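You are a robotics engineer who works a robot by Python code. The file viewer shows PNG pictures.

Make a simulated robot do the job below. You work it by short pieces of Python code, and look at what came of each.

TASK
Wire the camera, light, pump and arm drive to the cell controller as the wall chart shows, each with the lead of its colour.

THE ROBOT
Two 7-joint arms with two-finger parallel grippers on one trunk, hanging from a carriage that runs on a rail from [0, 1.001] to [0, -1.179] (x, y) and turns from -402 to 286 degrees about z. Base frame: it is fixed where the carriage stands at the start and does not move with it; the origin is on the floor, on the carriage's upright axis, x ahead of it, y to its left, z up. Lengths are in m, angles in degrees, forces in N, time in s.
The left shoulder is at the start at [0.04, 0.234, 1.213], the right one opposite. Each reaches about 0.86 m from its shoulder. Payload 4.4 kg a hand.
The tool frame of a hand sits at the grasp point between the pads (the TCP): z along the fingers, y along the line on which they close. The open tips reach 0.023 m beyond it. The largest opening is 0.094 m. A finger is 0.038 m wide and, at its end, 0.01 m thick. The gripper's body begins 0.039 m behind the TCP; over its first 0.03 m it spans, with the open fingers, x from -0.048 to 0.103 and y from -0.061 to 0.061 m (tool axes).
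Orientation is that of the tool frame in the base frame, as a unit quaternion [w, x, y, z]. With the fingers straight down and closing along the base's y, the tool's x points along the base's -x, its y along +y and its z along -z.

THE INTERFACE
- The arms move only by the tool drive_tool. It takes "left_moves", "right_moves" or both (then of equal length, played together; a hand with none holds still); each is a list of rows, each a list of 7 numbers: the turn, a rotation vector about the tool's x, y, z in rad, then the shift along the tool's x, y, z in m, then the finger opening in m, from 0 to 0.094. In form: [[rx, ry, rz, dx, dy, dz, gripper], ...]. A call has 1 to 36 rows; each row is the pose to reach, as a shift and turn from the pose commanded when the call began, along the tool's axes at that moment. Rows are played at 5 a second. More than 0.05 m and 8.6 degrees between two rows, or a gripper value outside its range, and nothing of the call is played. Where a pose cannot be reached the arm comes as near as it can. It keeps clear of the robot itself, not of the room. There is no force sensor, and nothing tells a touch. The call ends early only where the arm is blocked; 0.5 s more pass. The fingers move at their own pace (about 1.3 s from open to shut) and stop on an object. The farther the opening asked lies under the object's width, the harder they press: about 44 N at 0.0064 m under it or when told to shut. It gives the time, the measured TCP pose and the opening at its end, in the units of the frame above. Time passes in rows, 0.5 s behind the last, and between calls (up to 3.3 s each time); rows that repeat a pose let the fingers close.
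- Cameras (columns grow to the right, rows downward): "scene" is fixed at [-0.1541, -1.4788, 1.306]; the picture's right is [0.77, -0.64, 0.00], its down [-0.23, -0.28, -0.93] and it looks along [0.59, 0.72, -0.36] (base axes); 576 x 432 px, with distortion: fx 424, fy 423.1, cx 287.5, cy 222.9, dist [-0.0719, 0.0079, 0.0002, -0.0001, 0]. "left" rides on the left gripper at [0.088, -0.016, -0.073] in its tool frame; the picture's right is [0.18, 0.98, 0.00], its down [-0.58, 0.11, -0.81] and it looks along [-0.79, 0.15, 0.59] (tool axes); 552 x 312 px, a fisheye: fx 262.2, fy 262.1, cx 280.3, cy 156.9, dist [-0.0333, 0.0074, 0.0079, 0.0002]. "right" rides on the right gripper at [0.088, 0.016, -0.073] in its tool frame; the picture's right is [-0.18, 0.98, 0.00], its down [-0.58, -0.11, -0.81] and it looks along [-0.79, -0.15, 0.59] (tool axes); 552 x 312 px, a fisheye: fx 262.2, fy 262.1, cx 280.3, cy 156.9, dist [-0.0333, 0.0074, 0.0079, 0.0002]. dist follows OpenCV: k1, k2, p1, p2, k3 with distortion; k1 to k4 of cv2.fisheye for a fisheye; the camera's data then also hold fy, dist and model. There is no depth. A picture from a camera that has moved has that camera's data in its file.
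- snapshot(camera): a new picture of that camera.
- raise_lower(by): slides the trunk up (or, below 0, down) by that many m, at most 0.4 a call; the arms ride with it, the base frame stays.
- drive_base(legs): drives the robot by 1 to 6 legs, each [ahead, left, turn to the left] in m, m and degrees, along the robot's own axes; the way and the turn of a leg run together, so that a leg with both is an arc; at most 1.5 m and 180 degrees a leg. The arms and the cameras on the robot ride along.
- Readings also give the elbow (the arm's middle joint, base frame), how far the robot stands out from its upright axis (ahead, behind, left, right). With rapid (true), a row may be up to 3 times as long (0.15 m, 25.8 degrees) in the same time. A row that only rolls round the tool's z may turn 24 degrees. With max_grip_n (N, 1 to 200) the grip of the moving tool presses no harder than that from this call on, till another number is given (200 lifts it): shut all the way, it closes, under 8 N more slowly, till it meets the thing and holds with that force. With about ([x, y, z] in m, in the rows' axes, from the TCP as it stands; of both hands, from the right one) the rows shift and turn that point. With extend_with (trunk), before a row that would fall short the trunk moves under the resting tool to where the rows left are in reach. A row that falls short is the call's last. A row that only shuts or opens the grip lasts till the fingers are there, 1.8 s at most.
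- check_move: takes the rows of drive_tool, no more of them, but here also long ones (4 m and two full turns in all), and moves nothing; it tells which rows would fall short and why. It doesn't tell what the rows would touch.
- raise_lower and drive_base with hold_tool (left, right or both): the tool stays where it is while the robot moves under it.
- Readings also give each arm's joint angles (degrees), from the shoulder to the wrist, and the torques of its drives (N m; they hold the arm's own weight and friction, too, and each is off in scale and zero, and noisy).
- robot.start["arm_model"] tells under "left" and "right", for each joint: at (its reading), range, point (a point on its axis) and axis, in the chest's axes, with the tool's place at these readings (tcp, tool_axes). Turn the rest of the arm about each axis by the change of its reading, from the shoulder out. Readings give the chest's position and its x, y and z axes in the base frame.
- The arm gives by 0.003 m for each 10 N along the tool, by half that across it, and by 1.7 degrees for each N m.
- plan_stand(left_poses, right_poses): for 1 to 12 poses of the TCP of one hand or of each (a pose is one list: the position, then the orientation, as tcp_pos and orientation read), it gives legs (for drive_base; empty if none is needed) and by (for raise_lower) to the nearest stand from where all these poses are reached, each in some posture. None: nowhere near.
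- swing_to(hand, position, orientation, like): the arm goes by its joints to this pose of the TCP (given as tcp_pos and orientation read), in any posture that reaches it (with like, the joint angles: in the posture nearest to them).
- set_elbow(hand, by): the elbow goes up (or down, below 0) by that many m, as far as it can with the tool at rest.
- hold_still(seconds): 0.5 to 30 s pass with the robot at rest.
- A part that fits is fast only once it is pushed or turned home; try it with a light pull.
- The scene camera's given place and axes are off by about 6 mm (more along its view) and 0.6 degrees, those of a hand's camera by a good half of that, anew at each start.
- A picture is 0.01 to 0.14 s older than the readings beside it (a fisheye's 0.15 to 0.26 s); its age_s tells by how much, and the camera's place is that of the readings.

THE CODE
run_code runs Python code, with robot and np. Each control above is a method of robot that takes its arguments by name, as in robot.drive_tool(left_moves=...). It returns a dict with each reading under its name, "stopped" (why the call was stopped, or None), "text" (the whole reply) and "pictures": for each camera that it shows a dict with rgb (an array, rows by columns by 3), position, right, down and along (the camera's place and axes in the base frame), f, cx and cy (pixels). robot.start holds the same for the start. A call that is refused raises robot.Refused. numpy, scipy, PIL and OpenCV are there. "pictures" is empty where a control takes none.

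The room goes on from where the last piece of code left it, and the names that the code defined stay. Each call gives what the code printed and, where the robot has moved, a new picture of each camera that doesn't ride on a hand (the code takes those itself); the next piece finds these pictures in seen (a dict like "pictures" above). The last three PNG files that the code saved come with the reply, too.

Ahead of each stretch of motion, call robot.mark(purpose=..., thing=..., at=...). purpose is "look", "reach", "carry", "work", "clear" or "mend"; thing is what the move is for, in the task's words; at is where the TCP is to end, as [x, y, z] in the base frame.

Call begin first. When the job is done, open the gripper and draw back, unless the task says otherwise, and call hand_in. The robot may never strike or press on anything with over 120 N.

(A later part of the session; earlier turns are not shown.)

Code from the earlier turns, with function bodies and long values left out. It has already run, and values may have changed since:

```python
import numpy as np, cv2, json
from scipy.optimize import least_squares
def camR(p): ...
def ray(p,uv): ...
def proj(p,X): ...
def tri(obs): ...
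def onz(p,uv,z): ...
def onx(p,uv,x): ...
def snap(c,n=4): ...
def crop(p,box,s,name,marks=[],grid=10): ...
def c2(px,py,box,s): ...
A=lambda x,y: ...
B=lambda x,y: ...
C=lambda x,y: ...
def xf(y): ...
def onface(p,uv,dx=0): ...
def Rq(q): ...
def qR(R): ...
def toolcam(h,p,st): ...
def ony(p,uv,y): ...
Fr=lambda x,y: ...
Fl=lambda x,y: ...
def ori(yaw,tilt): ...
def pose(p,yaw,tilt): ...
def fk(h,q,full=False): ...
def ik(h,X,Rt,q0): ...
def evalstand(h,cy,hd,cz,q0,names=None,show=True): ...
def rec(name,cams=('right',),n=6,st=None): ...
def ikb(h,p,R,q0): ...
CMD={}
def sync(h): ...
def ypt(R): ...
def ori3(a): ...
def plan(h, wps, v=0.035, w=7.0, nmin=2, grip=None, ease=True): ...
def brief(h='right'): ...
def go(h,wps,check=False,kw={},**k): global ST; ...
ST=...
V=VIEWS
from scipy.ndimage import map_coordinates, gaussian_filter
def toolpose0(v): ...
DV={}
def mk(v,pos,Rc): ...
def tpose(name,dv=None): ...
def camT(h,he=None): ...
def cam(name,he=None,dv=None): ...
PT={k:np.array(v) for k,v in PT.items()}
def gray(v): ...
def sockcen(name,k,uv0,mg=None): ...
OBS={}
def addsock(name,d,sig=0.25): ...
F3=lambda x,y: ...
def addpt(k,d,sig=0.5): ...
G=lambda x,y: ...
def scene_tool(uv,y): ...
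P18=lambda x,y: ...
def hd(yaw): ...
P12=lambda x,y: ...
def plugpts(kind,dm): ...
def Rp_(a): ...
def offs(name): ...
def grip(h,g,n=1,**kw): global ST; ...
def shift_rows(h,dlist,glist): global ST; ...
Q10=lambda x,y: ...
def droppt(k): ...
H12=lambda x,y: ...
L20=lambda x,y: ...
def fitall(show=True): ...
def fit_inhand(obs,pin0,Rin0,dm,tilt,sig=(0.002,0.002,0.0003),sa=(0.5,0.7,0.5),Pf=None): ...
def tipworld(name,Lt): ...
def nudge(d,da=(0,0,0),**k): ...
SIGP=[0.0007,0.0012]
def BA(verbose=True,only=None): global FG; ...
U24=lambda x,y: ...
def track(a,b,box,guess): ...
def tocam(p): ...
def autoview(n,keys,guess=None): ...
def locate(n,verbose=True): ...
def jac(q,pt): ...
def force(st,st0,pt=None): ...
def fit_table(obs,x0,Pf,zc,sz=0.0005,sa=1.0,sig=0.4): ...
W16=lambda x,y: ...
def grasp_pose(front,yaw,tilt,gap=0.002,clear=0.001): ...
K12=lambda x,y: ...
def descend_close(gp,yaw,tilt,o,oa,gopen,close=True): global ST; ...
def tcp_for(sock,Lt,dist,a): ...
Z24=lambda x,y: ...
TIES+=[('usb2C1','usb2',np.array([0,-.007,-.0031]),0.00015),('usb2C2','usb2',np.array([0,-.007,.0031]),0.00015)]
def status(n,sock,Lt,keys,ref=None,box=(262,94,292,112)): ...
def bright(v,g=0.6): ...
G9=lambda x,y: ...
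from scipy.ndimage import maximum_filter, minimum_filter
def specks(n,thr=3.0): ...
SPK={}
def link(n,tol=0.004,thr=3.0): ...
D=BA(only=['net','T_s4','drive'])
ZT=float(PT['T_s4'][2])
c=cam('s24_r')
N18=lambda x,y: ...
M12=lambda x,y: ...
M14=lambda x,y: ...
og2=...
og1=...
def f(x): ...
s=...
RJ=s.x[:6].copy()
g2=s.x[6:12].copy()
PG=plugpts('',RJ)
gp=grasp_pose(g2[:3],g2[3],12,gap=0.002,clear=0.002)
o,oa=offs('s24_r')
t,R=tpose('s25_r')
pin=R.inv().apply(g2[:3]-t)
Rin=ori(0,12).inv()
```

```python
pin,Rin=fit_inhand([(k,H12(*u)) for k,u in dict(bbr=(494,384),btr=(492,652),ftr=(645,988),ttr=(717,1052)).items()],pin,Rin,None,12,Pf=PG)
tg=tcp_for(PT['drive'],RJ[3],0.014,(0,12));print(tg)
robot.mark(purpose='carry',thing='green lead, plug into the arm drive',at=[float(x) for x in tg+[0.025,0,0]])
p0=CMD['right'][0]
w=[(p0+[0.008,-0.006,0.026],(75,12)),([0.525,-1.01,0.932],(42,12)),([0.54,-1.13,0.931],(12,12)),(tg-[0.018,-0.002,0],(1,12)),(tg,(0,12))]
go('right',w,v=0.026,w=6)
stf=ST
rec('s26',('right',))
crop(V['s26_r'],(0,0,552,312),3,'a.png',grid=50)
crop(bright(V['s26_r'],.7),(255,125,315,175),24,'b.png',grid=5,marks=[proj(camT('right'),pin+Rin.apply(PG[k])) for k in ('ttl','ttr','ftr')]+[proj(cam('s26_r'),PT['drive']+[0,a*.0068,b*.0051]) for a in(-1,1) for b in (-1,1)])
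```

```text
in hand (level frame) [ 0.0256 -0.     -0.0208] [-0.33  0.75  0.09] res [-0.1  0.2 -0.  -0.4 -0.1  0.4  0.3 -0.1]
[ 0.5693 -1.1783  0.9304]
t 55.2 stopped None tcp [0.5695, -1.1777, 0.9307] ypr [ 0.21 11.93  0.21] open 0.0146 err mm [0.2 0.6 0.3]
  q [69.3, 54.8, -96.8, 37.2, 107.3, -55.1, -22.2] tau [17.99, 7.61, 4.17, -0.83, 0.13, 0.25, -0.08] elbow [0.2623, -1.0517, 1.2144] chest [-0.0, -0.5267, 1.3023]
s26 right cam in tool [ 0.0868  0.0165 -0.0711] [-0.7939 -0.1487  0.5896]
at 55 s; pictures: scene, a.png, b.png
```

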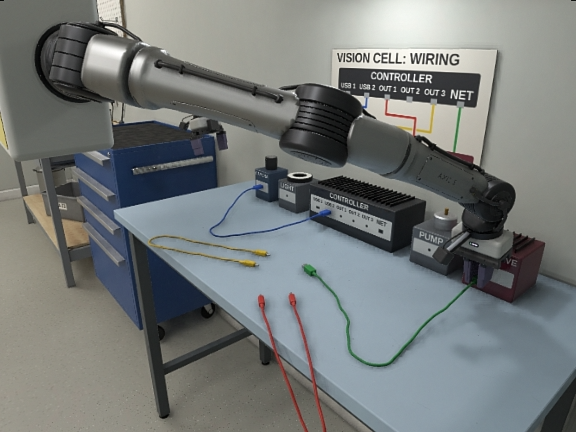

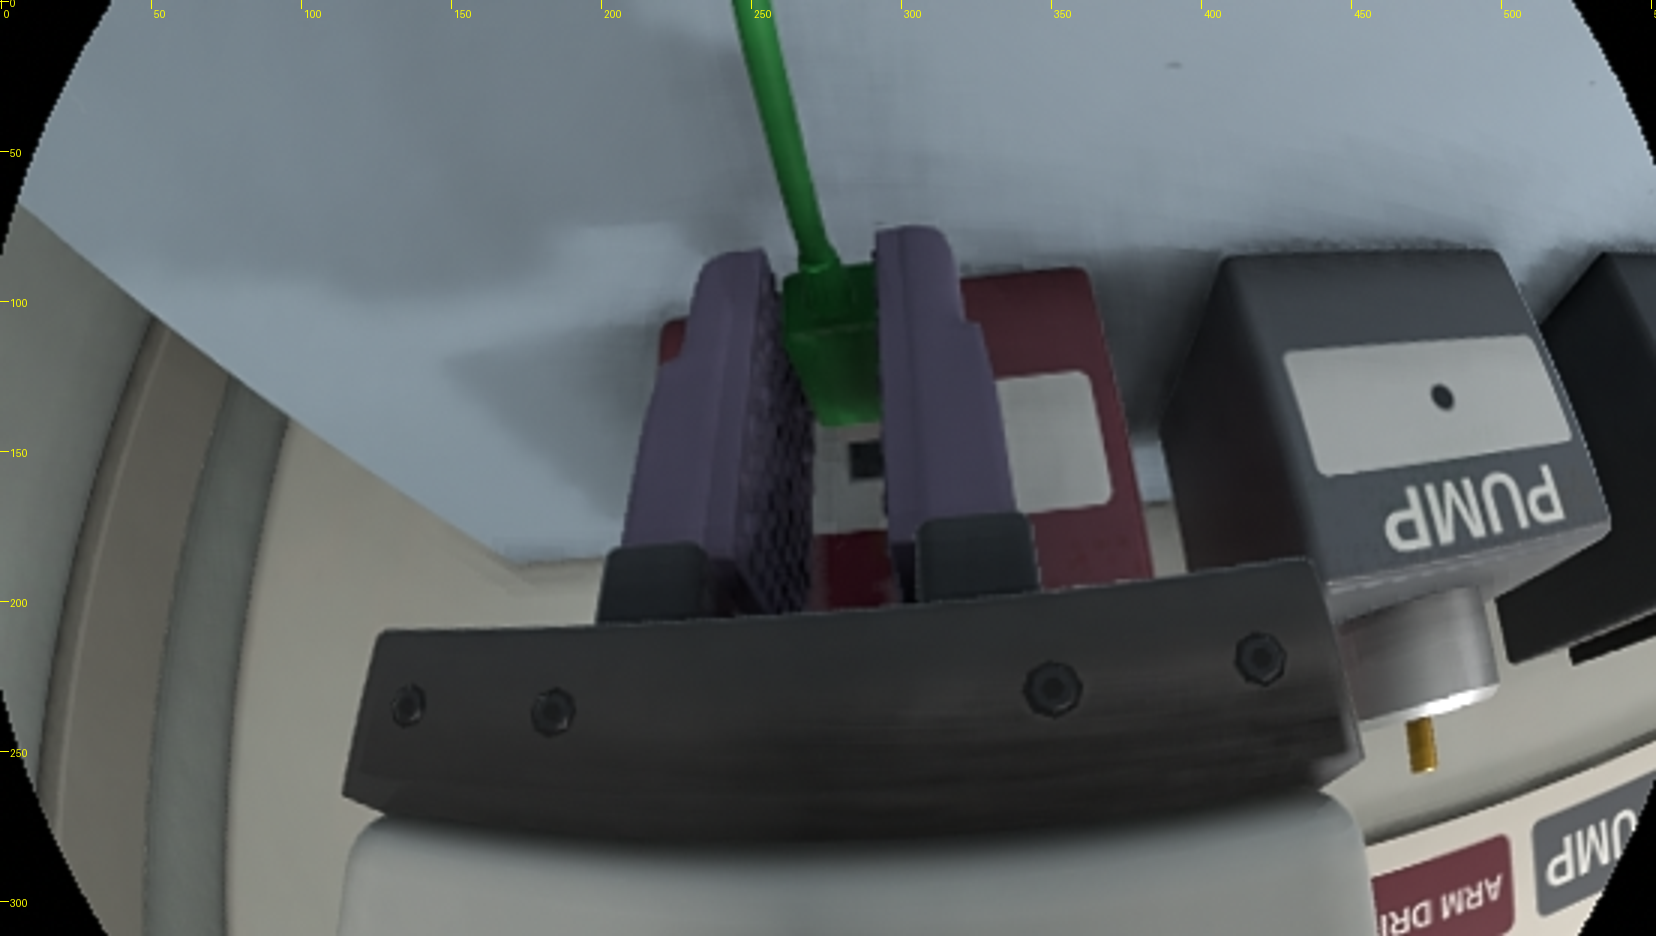

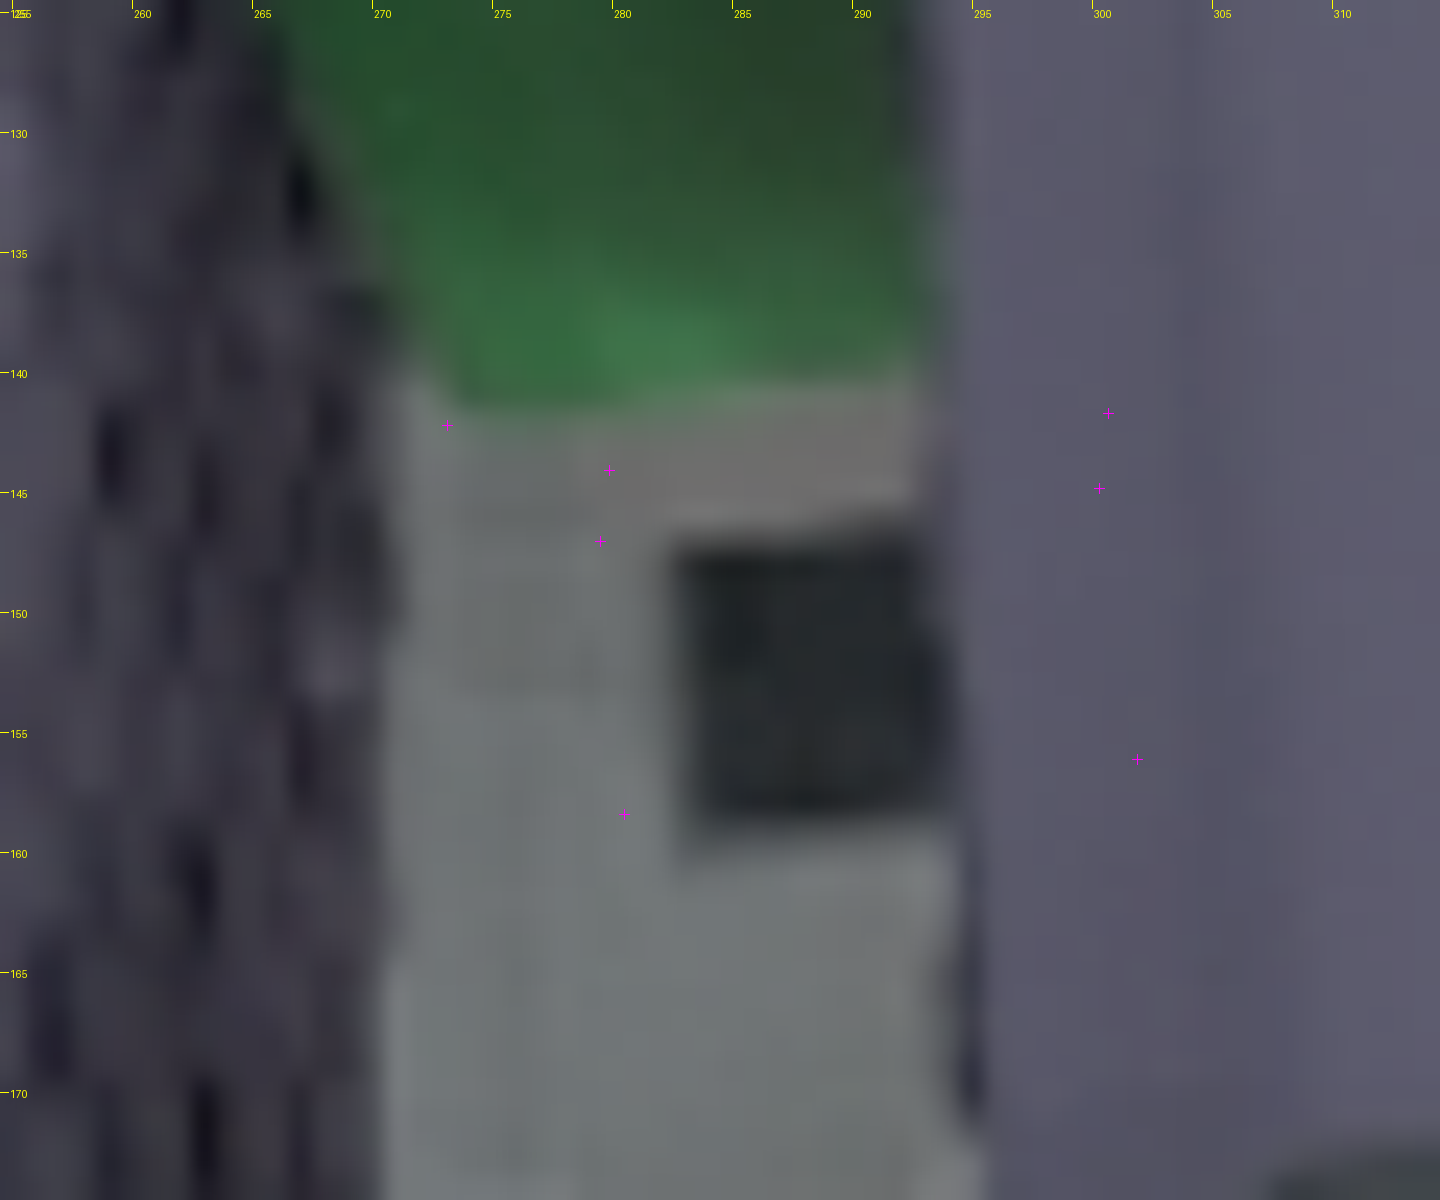

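```python
Y24=lambda x,y:c2(x,y,(255,125),24)
addsock('s26_r',{'pump':F3(1442,397)},0.2)
PT['driveC2']=PT['drive']+[0,-.00685,.0051];addpt('driveC2',{'s26_r':Y24(684,856)},0.25)
TIES.append(('driveC2','drive',np.array([0,-.00685,.0051]),0.00012))
addpt('ctrlBR',{'s26_r':F3(1605,251)},0.8)
addpt('pumpBL',{'s26_r':F3(1498,249),'s18_r':F3(173,421),'s24_r':F3(109,244),'s0_s':A(849,602),'s2_r':F3(1092,456)},0.8)
addpt('pumpBR',{'s26_r':F3(1225,255),'s18_r':F3(77,452),'s0_s':A(1032,680),'s2_r':F3(1003,467)},0.8)
addpt('driveBL',{'s26_r':F3(1086,265),'s18_r':F3(54,461),'s0_s':A(1110,713),'s2_r':F3(967,471)},0.8)
addsock('s25_r',{'net':F3(232,630)},0.2)
link('s26_r');print([np.round(a[1],4) for a in SPK['s26_r']])
cs=cam('s0_s');print(onz(cs,G9(1221,444),ZT),onz(cs,G9(1428,667),ZT),onz(cs,G9(659,889),ZT))
D=BA(only=['net','T_s4','drive','pump']);print(D['s26_r'],np.round(DV['s26_r']*1000,1))
tip,ang=tipworld('s26_r',RJ[3]);print('tip',tip,ang,'diff mm',(PT['drive']-tip)*1000)
def plate_edges(n,sock,ys):
    c=cam(n);g=gray(V[n]);out=[]
    for y in ys:
        r=[]
        for z0 in (-0.0155,0.0155):
            zz=np.linspace(z0-0.004,z0+0.004,81);prof=0
            for dy in np.linspace(-.002,.002,7):
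                uv=proj(c,PT[sock]+np.c_[0*zz,0*zz+y+dy,zz]);prof=prof+map_coordinates(g,[uv[:,1],uv[:,0]],order=1)
            w=np.abs(np.gradient(prof));w=np.clip(w-0.2*w.max(),0,None);r.append((w*zz).sum()/w.sum())
        out.append(r)
    return np.round(np.array(out)*1000,2)
print('drive',plate_edges('s26_r','drive',[0.036,0.04]),'pump',plate_edges('s26_r','pump',[-0.025,0.02]),'light',plate_edges('s9_r','light',[-0.02,0.02]),plate_edges('s18_r','light',[-0.02,0.02]),plate_edges('s16_r','light',[-0.0,0.02]))
```

```text
s26_r 2 specks 1 linked
[array([ 0.5638, -1.1083,  0.8611]), array([ 0.5586, -0.9905,  0.8611])]
[ 0.5251 -1.0755  0.8611] [ 0.4812 -1.1579  0.8611] [ 0.3019 -1.106   0.8611]
cost 211.8 dof 370
right [-1.7 -0.3  1.5] [ 0.07 -0.12 -0.36] +- [0.3 0.2 0.8] [0.04 0.06 0.05]
left [ 4.  -0.6 -0. ] [ 0.25 -0.09 -0.45] +- [0.5 0.3 0.8] [0.08 0.09 0.08]
scene [ -6.5 -14.8   0.7] [-0.39  0.01  0.3 ] +- [3.8 1.7 3.4] [0.09 0.21 0.15]
FG [ 0.0183  0.0218 -0.0304  0.0013]
T_s4 [ 0.5809 -0.7333  0.861 ] [0.4 0.4 0.8]
drive [ 0.6209 -1.1779  0.9094] [0.6 0.5 0.8]
net [ 0.6208 -0.9005  0.9094] [0.4 0.4 0.8]
pump [ 0.6207 -1.0382  0.9094] [0.4 0.5 0.8]
{'pump': [0.0, 0.0], 'driveC2': [-0.1, -0.1], 'ctrlBR': [-0.3, 0.6], 'pumpBL': [-0.4, -0.1], 'pumpBR': [0.0, 0.2], 'driveBL': [0.0, 0.3], 'T_a49': [0.0, -0.3]} [-0.8 -0.8 -0.8 -0.2  0.   0.1]
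tip [ 0.6067 -1.1781  0.9083] [-0.0762  0.7194  0.2359] diff mm [14.1596  0.2423  1.1326]
drive [[-15.73  16.18]
 [-15.64  16.33]] pump [[-15.84  16.16]
 [-16.03  15.96]] light [[-15.86  16.28]
 [-15.81  16.27]] [[-15.95  16.24]
 [-15.87  16.17]] [[-16.    16.1 ]
 [-16.    16.13]]
at 55 s; pictures: none, as the robot has not moved
```

```python
robot.mark(purpose='work',thing='green lead, plug into the arm drive',at=[float(x) for x in CMD['right'][0]+[0.0255,0,0.001]])
def tracked(n,ref,keys,hw=6):
    # follow corner features from a nearby view
    for k in keys:
        u0=OBS[(ref,k)][0];g=proj(cam(n),PT[k])-proj(cam(ref),PT[k]);x,y=np.round(u0).astype(int)
        d,e=track(ref,n,(x-hw,y-hw,x+hw+1,y+hw+1),g);OBS[(n,k)]=(proj(cam(ref),PT[k])+d,0.3)
def status2(n,sock,Lt,keys,ref,tk,slipref=None,box=(262,94,290,118)):
    rec(n,('right',),n=4);n=n+'_r';DV[n]=DV[ref].copy()
    autoview(n,keys);tracked(n,ref,tk);SIGP[0]=0.0012;locate(n);SIGP[0]=0.0007
    for k in [k for k in OBS if k[0]==n]: del OBS[k]
    tip,ang=tipworld(n,Lt);d=(PT[sock]-tip)*1000;print('socket - tip mm',np.round(d,2),'plug angles',np.round(ang,2))
    if slipref: print('slip px',track(slipref,n,box,(0,0)))
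    return d
shift_rows('right',[[0.003,0.0001,0.0007],[0.007,0.0002,0.0011],[0.011,0.0002,0.0011],[0.015,0.0002,0.0011],[0.0185,0.0002,0.0011]],[0]*5)
force(ST,stf)
d=status2('s27','drive',RJ[3],['pump'],'s26_r',['pumpBL','pumpBR','driveBL'],'s26_r')
crop(bright(V['s27_r']),(220,60,360,200),10,'b.png',grid=10)
```

```text
t 56.6 stopped None tcp [0.5864, -1.1794, 0.9307] ypr [ 0.09 11.59  0.22] open 0.0146 err mm [-1.4 -1.3 -0.8]
  q [68.8, 48.8, -94.8, 25.8, 109.0, -58.1, -27.9] tau [20.98, 6.47, 4.51, -1.36, 0.47, 0.66, -0.13] elbow [0.2913, -1.022, 1.2033] chest [-0.0004, -0.5265, 1.3023]
force on the thing [1.8 0.4 3.6] resid [ 0.23 -0.72 -0.68 -0.62  0.08 -0.02 -0.04]
s27 right cam in tool [ 0.0887  0.0173 -0.0714] [-0.7921 -0.1478  0.5922]
s27_r dv [ 1.   0.8 -0.2] [-0.03 -0.03  0.02] res [ 0.7 -1.9  0.4  0.7 -1.4  1.1  0.5  0.8] +- [0.4 0.2 0.3]
socket - tip mm [-3.45 -0.04  0.99] plug angles [-0.14  1.12  0.23]
slip px (array([ 0.3061, -0.0539]), np.float64(1.5561832523330217))
at 57 s; pictures: scene, b.png
```

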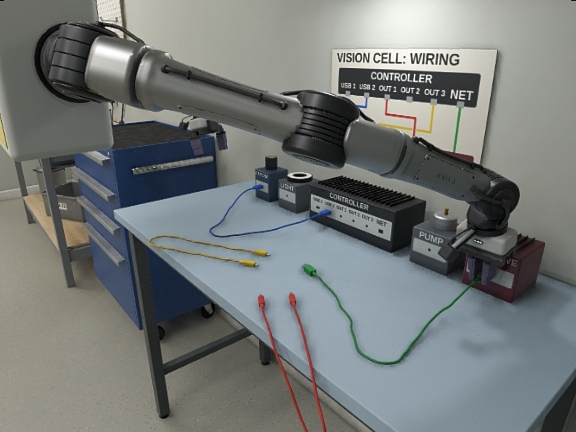

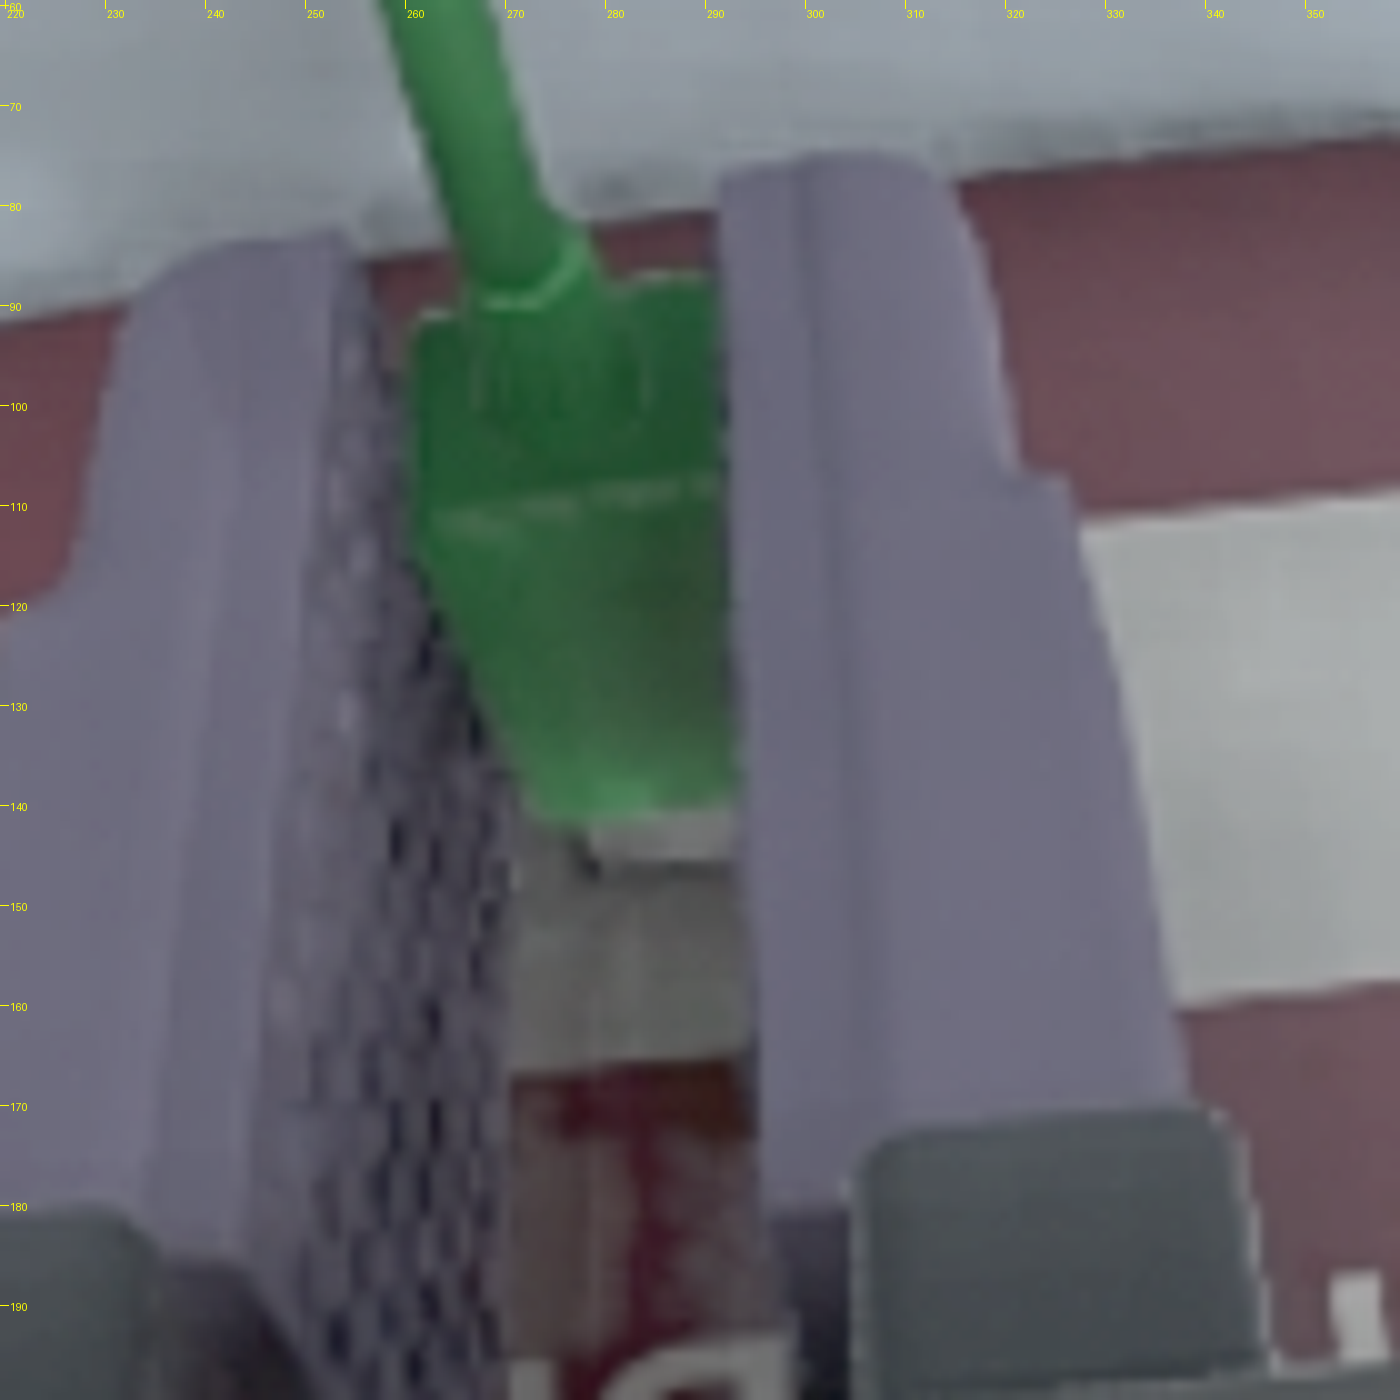

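```python
R=CMD['right'][1]
for dx in (0.014,0.018,0.022):
    print(dx,robot.check_move(right_moves=[[0,0,0]+[float(x) for x in R.inv().apply([dx,0,0.0015])]+[0.0]])['text'])
CH=np.array(ST['chest position'])
for dx in (0,0.01,0.018): print(ikb('right',CMD['right'][0]+[dx,0,0],R,ST['right_joint angles']))
```

```text
0.014 right hand would fall short: row 1 (row 1: the arm is stretched; short by 0.005 m and 0.0 degrees; the last pose is in reach with the trunk moved by -0.05 m; with extend_with the robot looks for a place from which the rows are in reach)
0.018 right hand would fall short: row 1 (row 1: the arm is stretched; short by 0.009 m and 0.0 degrees; the last pose is in reach with the trunk moved by -0.05 m; with extend_with the robot looks for a place from which the rows are in reach)
0.022 right hand would fall short: row 1 (row 1: the arm is stretched; short by 0.013 m and 0.0 degrees; the last pose is in reach with the trunk moved by -0.05 m; with extend_with the robot looks for a place from which the rows are in reach)
(array([ 60.5948,  48.1822, -63.1239,  26.6886,  83.0812, -63.9478, -26.3354]), np.float64(0.0064660473364491974), np.float64(24.688617096469855))
(array([ 64.5808,  41.1886, -60.0826,  11.7076,  80.9695, -64.0145, -34.7356]), np.float64(0.29676000498886534), np.float64(9.707636596836998))
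(array([ 65.8171,  40.4869, -66.4018,  10.3617,  86.5407, -63.0015, -34.9741]), np.float64(5.643044250847769), np.float64(8.361691579889552))
at 57 s; pictures: scene
```

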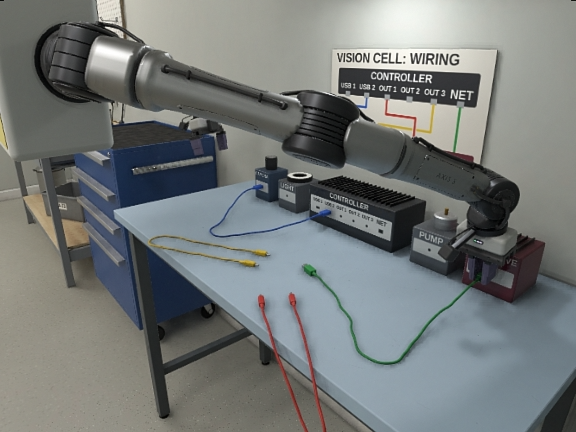

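```python
st27=ST
ST=robot.drive_base(legs=[[0,-0.06,0]],hold_tool='right');print(ST['text'])
brief()
rec('s28',('right',),n=4);DV['s28_r']=np.zeros(6)
print('plate',track('s27_r','s28_r',(335,100,372,165),(0,0)),'plug',track('s27_r','s28_r',(262,94,290,118),(0,0)),'pump',track('s27_r','s28_r',(470,105,505,135),(0,0)))
crop(bright(V['s28_r']),(220,60,360,200),10,'b.png',grid=10)
```

```text
t: 58.4
left_tcp_pos: [0.5309, -0.3016, 1.0283]
left_orientation: [0.099, 0.636, 0.761, -0.083]
left_opening: 0.094
left_joint angles: [69.5, 55.3, -80.4, 98.5, 86.8, -72.6, -38.7]
left_joint torques: [13.96, 3.58, 7.42, 3.15, 0.14, 0.29, -0.03]
left_elbow: [0.2655, -0.0617, 1.2235]
right_tcp_pos: [0.5865, -1.1792, 0.9289]
right_orientation: [0.101, 0.0, 0.995, 0.001]
right_opening: 0.0146
right_joint angles: [73.3, 55.1, -102.7, 49.3, 102.4, -52.2, -8.4]
right_joint torques: [20.78, 4.03, 6.53, -0.69, 0.38, 0.59, -0.14]
right_elbow: [0.2648, -1.1098, 1.2268]
trunk travel left (down, up): [-0.44, 0.33]
robot x, y, heading: [0.0009, -0.5845, -0.1]
stands out: [0.626, 0.094, 0.6, 0.639]
chest position: [-0.0004, -0.5851, 1.3022]
chest axes: [[1.0, -0.0035, -0.0004], [0.0035, 1.0, 0.0001], [0.0004, -0.0001, 1.0]]
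t 58.4 stopped None tcp [0.5865, -1.1792, 0.9289] ypr [-0.01 11.59  0.12] open 0.0146 err mm [-1.3 -1.1 -2.6]
  q [73.3, 55.1, -102.7, 49.3, 102.4, -52.2, -8.4] tau [20.78, 4.03, 6.53, -0.69, 0.38, 0.59, -0.14] elbow [0.2648, -1.1098, 1.2268] chest [-0.0004, -0.5851, 1.3022]
s28 right cam in tool [ 0.0865  0.0171 -0.0729] [-0.7932 -0.1488  0.5904]
plate (array([ 0.7981, -1.3151]), np.float64(3.8902159396973297)) plug (array([0.1073, 0.0074]), np.float64(1.3151191211622657)) pump (array([ 1.3471, -0.9352]), np.float64(1.752802732268963))
at 58 s; pictures: scene, b.png
```

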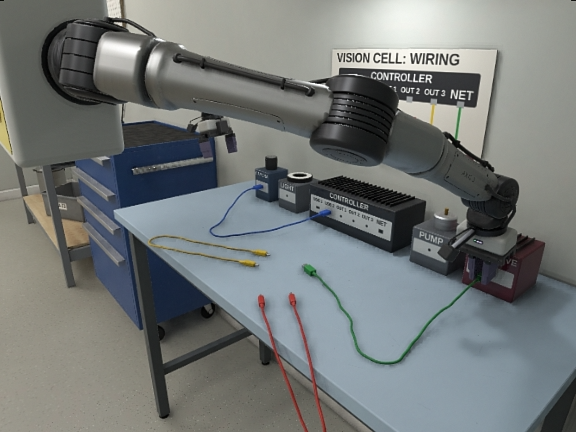

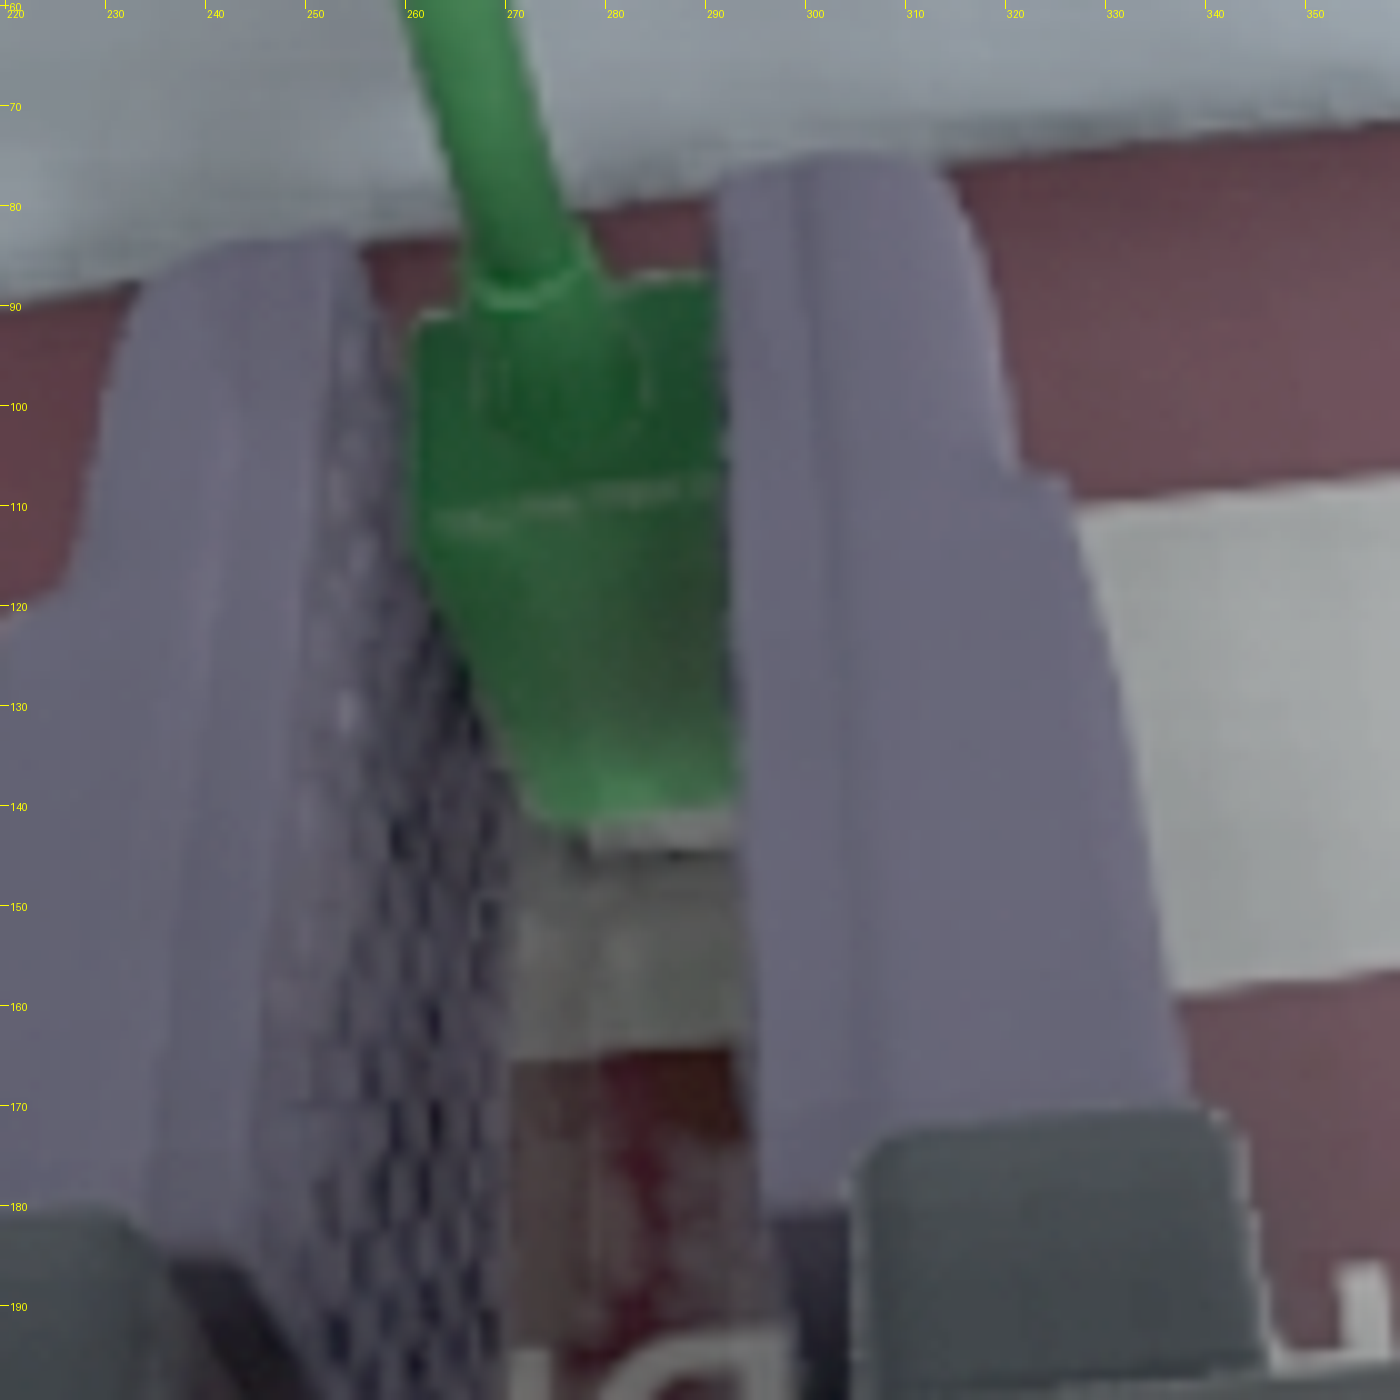

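```python
stf=ST
shift_rows('right',[[0.004,0,0.0004],[0.008,0,0.0008],[0.012,0,0.0011],[0.0155,0,0.0013]],[0]*4)
force(ST,stf)
d=status2('s29','drive',RJ[3],['pump'],'s26_r',['pumpBL','pumpBR','driveBL'],'s28_r')
crop(bright(V['s29_r']),(220,60,360,200),10,'b.png',grid=10)
```

```text
t 59.6 stopped None tcp [0.5951, -1.1793, 0.9304] ypr [-0.01 11.02  0.12] open 0.0146 err mm [-8.2 -1.2 -2.4]
  q [72.8, 52.1, -101.4, 43.7, 103.8, -54.3, -11.5] tau [22.89, 2.14, 7.58, -1.65, 0.19, 2.67, -0.07] elbow [0.2773, -1.0998, 1.2234] chest [-0.0031, -0.5855, 1.3024]
force on the thing [12.3 -3.9 -4.8] resid [ 0.08  0.16 -0.27  0.    0.05  0.02 -0.01]
s29 right cam in tool [ 0.0856  0.0173 -0.0721] [-0.7925 -0.1463  0.5921]
s29_r dv [ 1.5  0.2 -0.5] [-0.02 -0.02 -0.01] res [ 0.2 -0.7 -0.5  0.8  0.2 -1.2  0.   1.4] +- [0.3 0.2 0.3]
socket - tip mm [-13.91   0.57   1.35] plug angles [-0.29  1.69  0.2 ]
slip px (array([0.1257, 0.1625]), np.float64(2.1170435835113386))
at 60 s; pictures: scene, b.png
```

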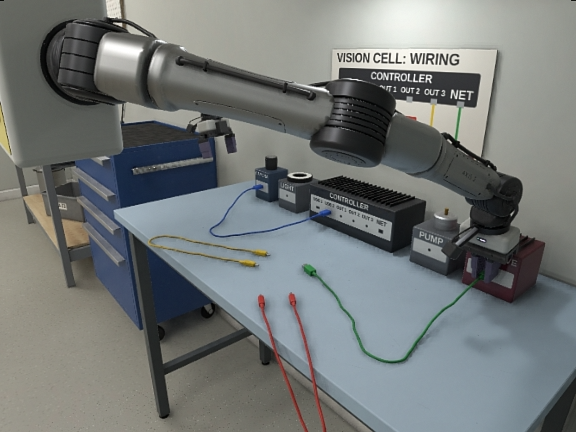

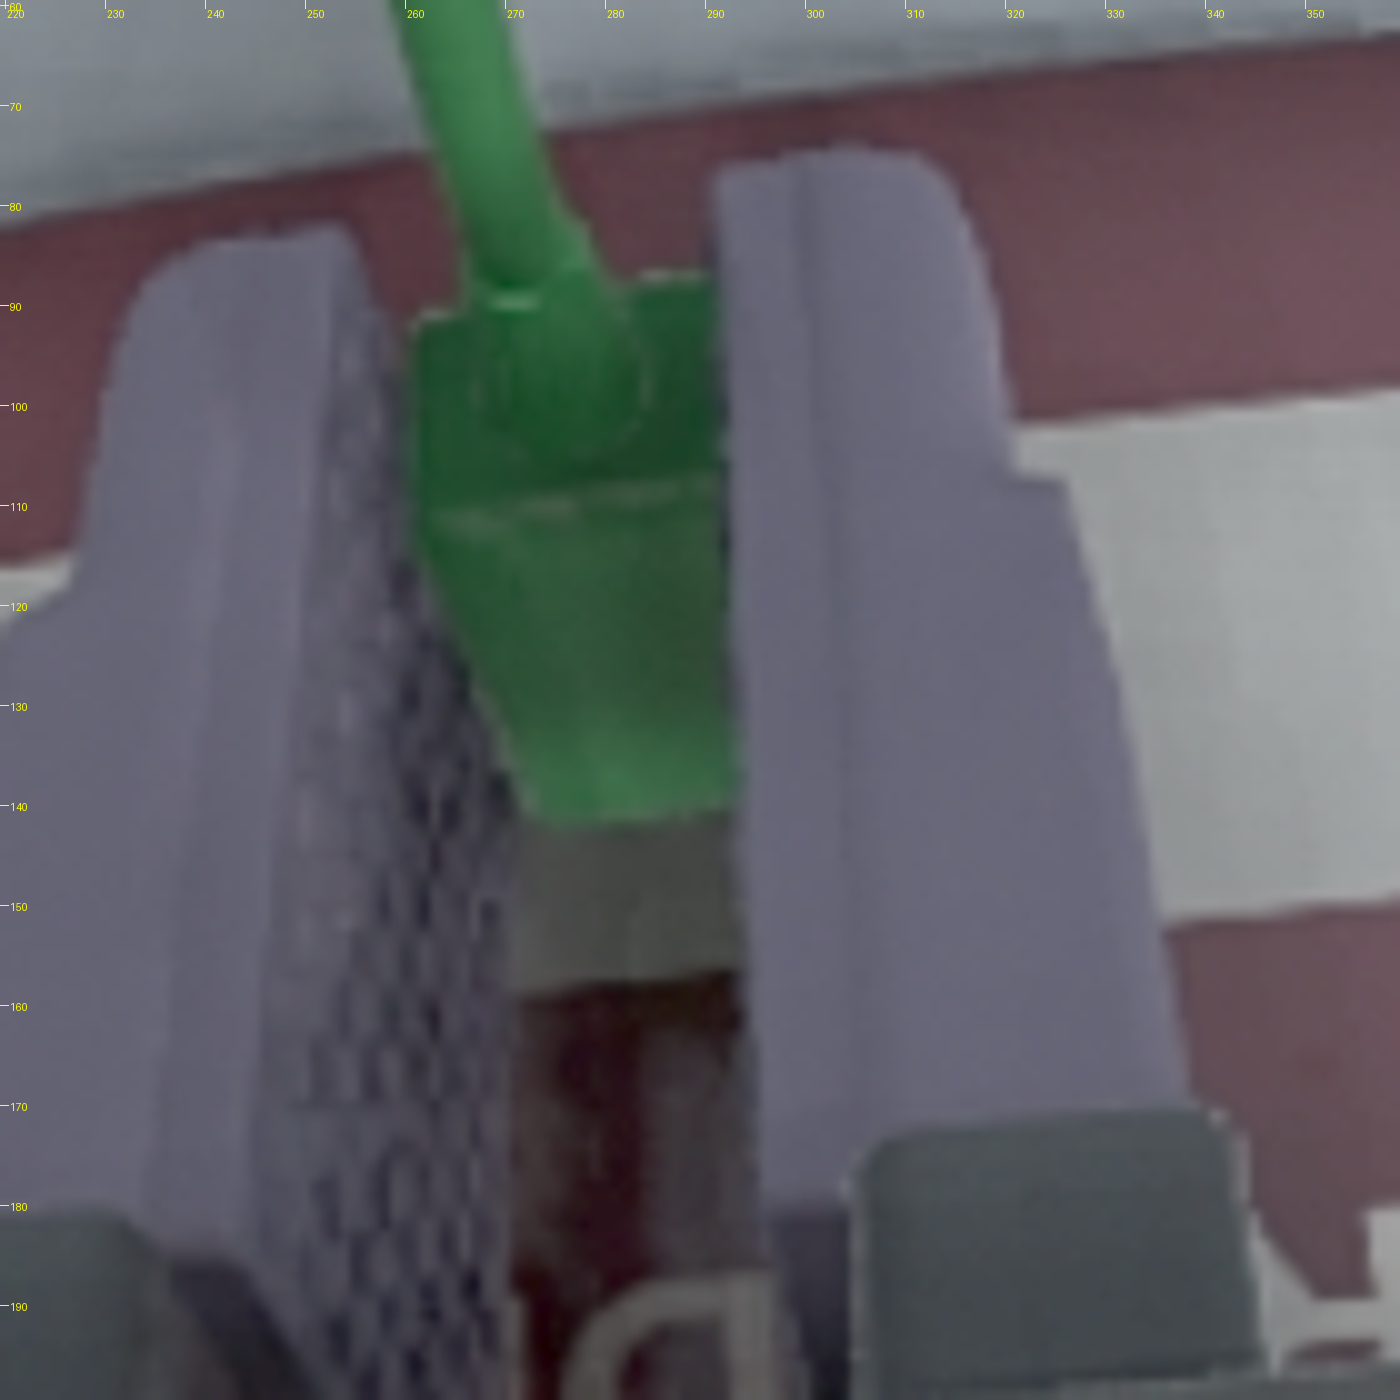

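```python
shift_rows('right',[[0.003,0,0.0002],[0.005,0,0.0003]],[0]*2)
force(ST,stf)
d=status2('s30','drive',RJ[3],['pump'],'s26_r',['pumpBL','pumpBR','driveBL'],'s29_r')
print('plate',track('s29_r','s30_r',(335,92,372,158),(0,0)),track('s29_r','s30_r',(273,152,292,164),(0,0)))
print(plate_edges('s29_r','drive',[0.034,0.04]),plate_edges('s30_r','drive',[0.034,0.04]),plate_edges('s27_r','drive',[0.034,0.04]),plate_edges('s12_r','cam',[0.03,0.032]))
crop(bright(V['s30_r']),(220,60,360,200),10,'b.png',grid=10)
```

```text
t 60.2 stopped None tcp [0.5954, -1.1795, 0.9306] ypr [ 0.19 10.56  0.44] open 0.0146 err mm [-12.9  -1.4  -2.5]
  q [72.8, 51.4, -101.0, 42.3, 104.2, -55.1, -12.4] tau [24.62, 0.1, 8.58, -1.96, 0.13, 4.57, -0.01] elbow [0.2834, -1.0946, 1.2229] chest [-0.0045, -0.5852, 1.3025]
force on the thing [23.6 -6.8 -9.4] resid [ 0.12  0.47 -0.45  0.14  0.08  0.05 -0.02]
s30 right cam in tool [ 0.087   0.0173 -0.0718] [-0.7942 -0.1486  0.5892]
s30_r dv [ 2.4  0.2 -0.7] [-0.05 -0.02 -0.01] res [ 0.5 -0.6 -1.3  0.5  0.3 -1.3  0.1  1.8] +- [0.3 0.2 0.3]
socket - tip mm [-14.28   0.57   1.76] plug angles [-0.05  2.06  0.41]
slip px (array([ 0.0554, -0.1571]), np.float64(1.6124051911415092))
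plate (array([-0.0352, -0.0839]), np.float64(1.4595675684256955)) (array([-0.2763, -0.0921]), np.float64(1.0415730763940605))
[[-15.75  16.22]
 [-15.75  16.22]] [[-15.85  16.12]
 [-15.85  16.14]] [[-15.5   16.55]
 [-15.5   16.57]] [[-15.58  16.14]
 [-15.35  15.77]]
at 60 s; pictures: scene, b.png
```

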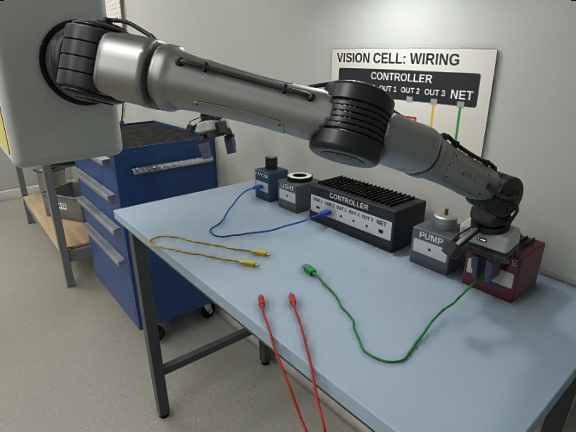

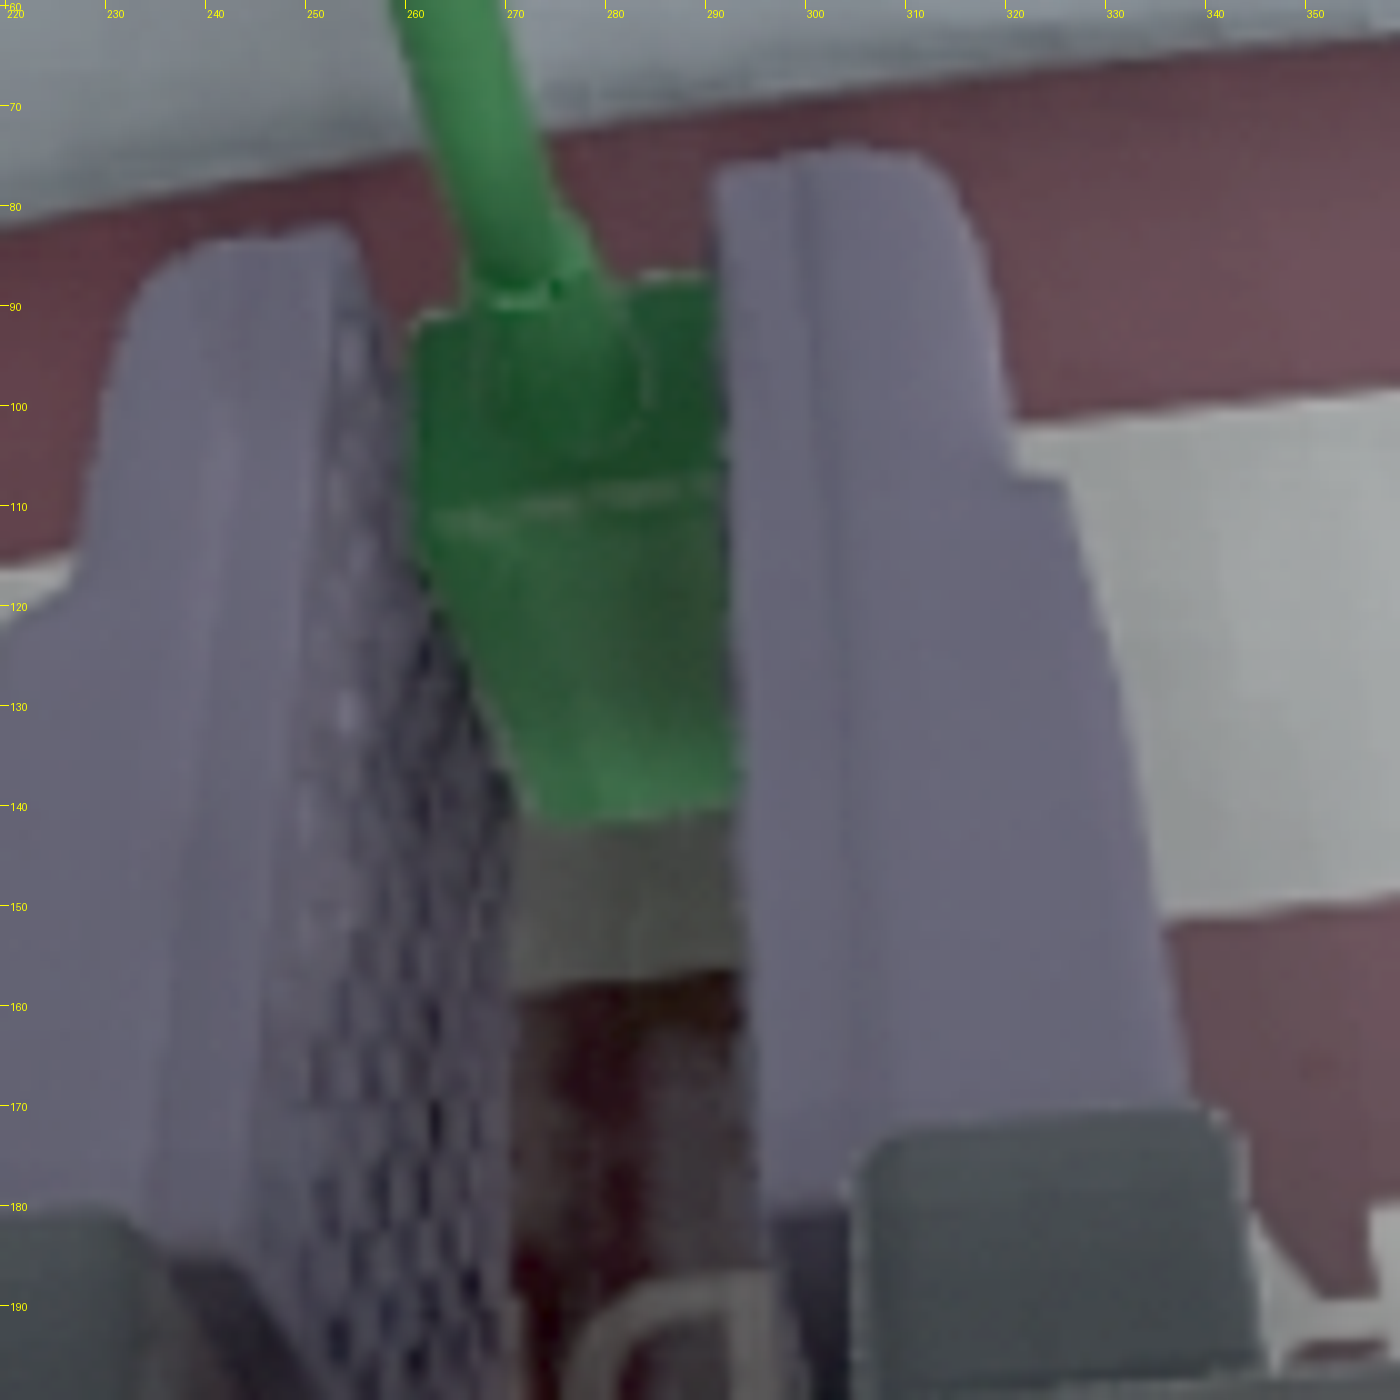

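```python
shift_rows('right',[[-0.006,0,-0.0002],[-0.012,0,-0.0004],[-0.0155,0,-0.0005]],[0]*3)
force(ST,stf)
d=status2('s31','drive',RJ[3],['pump'],'s26_r',['pumpBL','pumpBR','driveBL'],'s30_r')
print('plate',track('s30_r','s31_r',(335,92,372,158),(0,0)),track('s30_r','s31_r',(273,152,292,164),(0,0)))
rec('s31',('scene',))
crop(V['s31_s'],(280,240,450,380),8,'a.png',grid=10)
```

```text
t 61.0 stopped None tcp [0.5947, -1.1788, 0.9301] ypr [-0.1  11.71 -0.1 ] open 0.0146 err mm [ 1.9 -0.7 -2.5]
  q [72.7, 53.6, -101.5, 46.6, 102.3, -52.9, -9.2] tau [19.98, 5.83, 6.26, 0.41, 0.64, -0.76, -0.2] elbow [0.2709, -1.103, 1.2219] chest [0.0001, -0.5861, 1.3026]
force on the thing [-8.9  3.3  5. ] resid [-0.24  0.44  0.25  0.26 -0.01  0.03  0.01]
s31 right cam in tool [ 0.0864  0.0175 -0.0717] [-0.7937 -0.1494  0.5897]
s31_r dv [ 1.6 -0.2 -0.3] [-0.04 -0.01  0.  ] res [ 0.   0.2 -0.9 -0.4  0.6 -1.3 -0.   1.5] +- [0.3 0.2 0.3]
socket - tip mm [-13.54   0.7    1.13] plug angles [-0.48  0.94 -0.1 ]
slip px (array([0.0673, 0.011 ]), np.float64(1.2342681629996117))
plate (array([0.1555, 0.2462]), np.float64(3.163662002002156)) (array([0.2635, 0.1671]), np.float64(1.4729257110906564))
at 61 s; pictures: scene, a.png
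```

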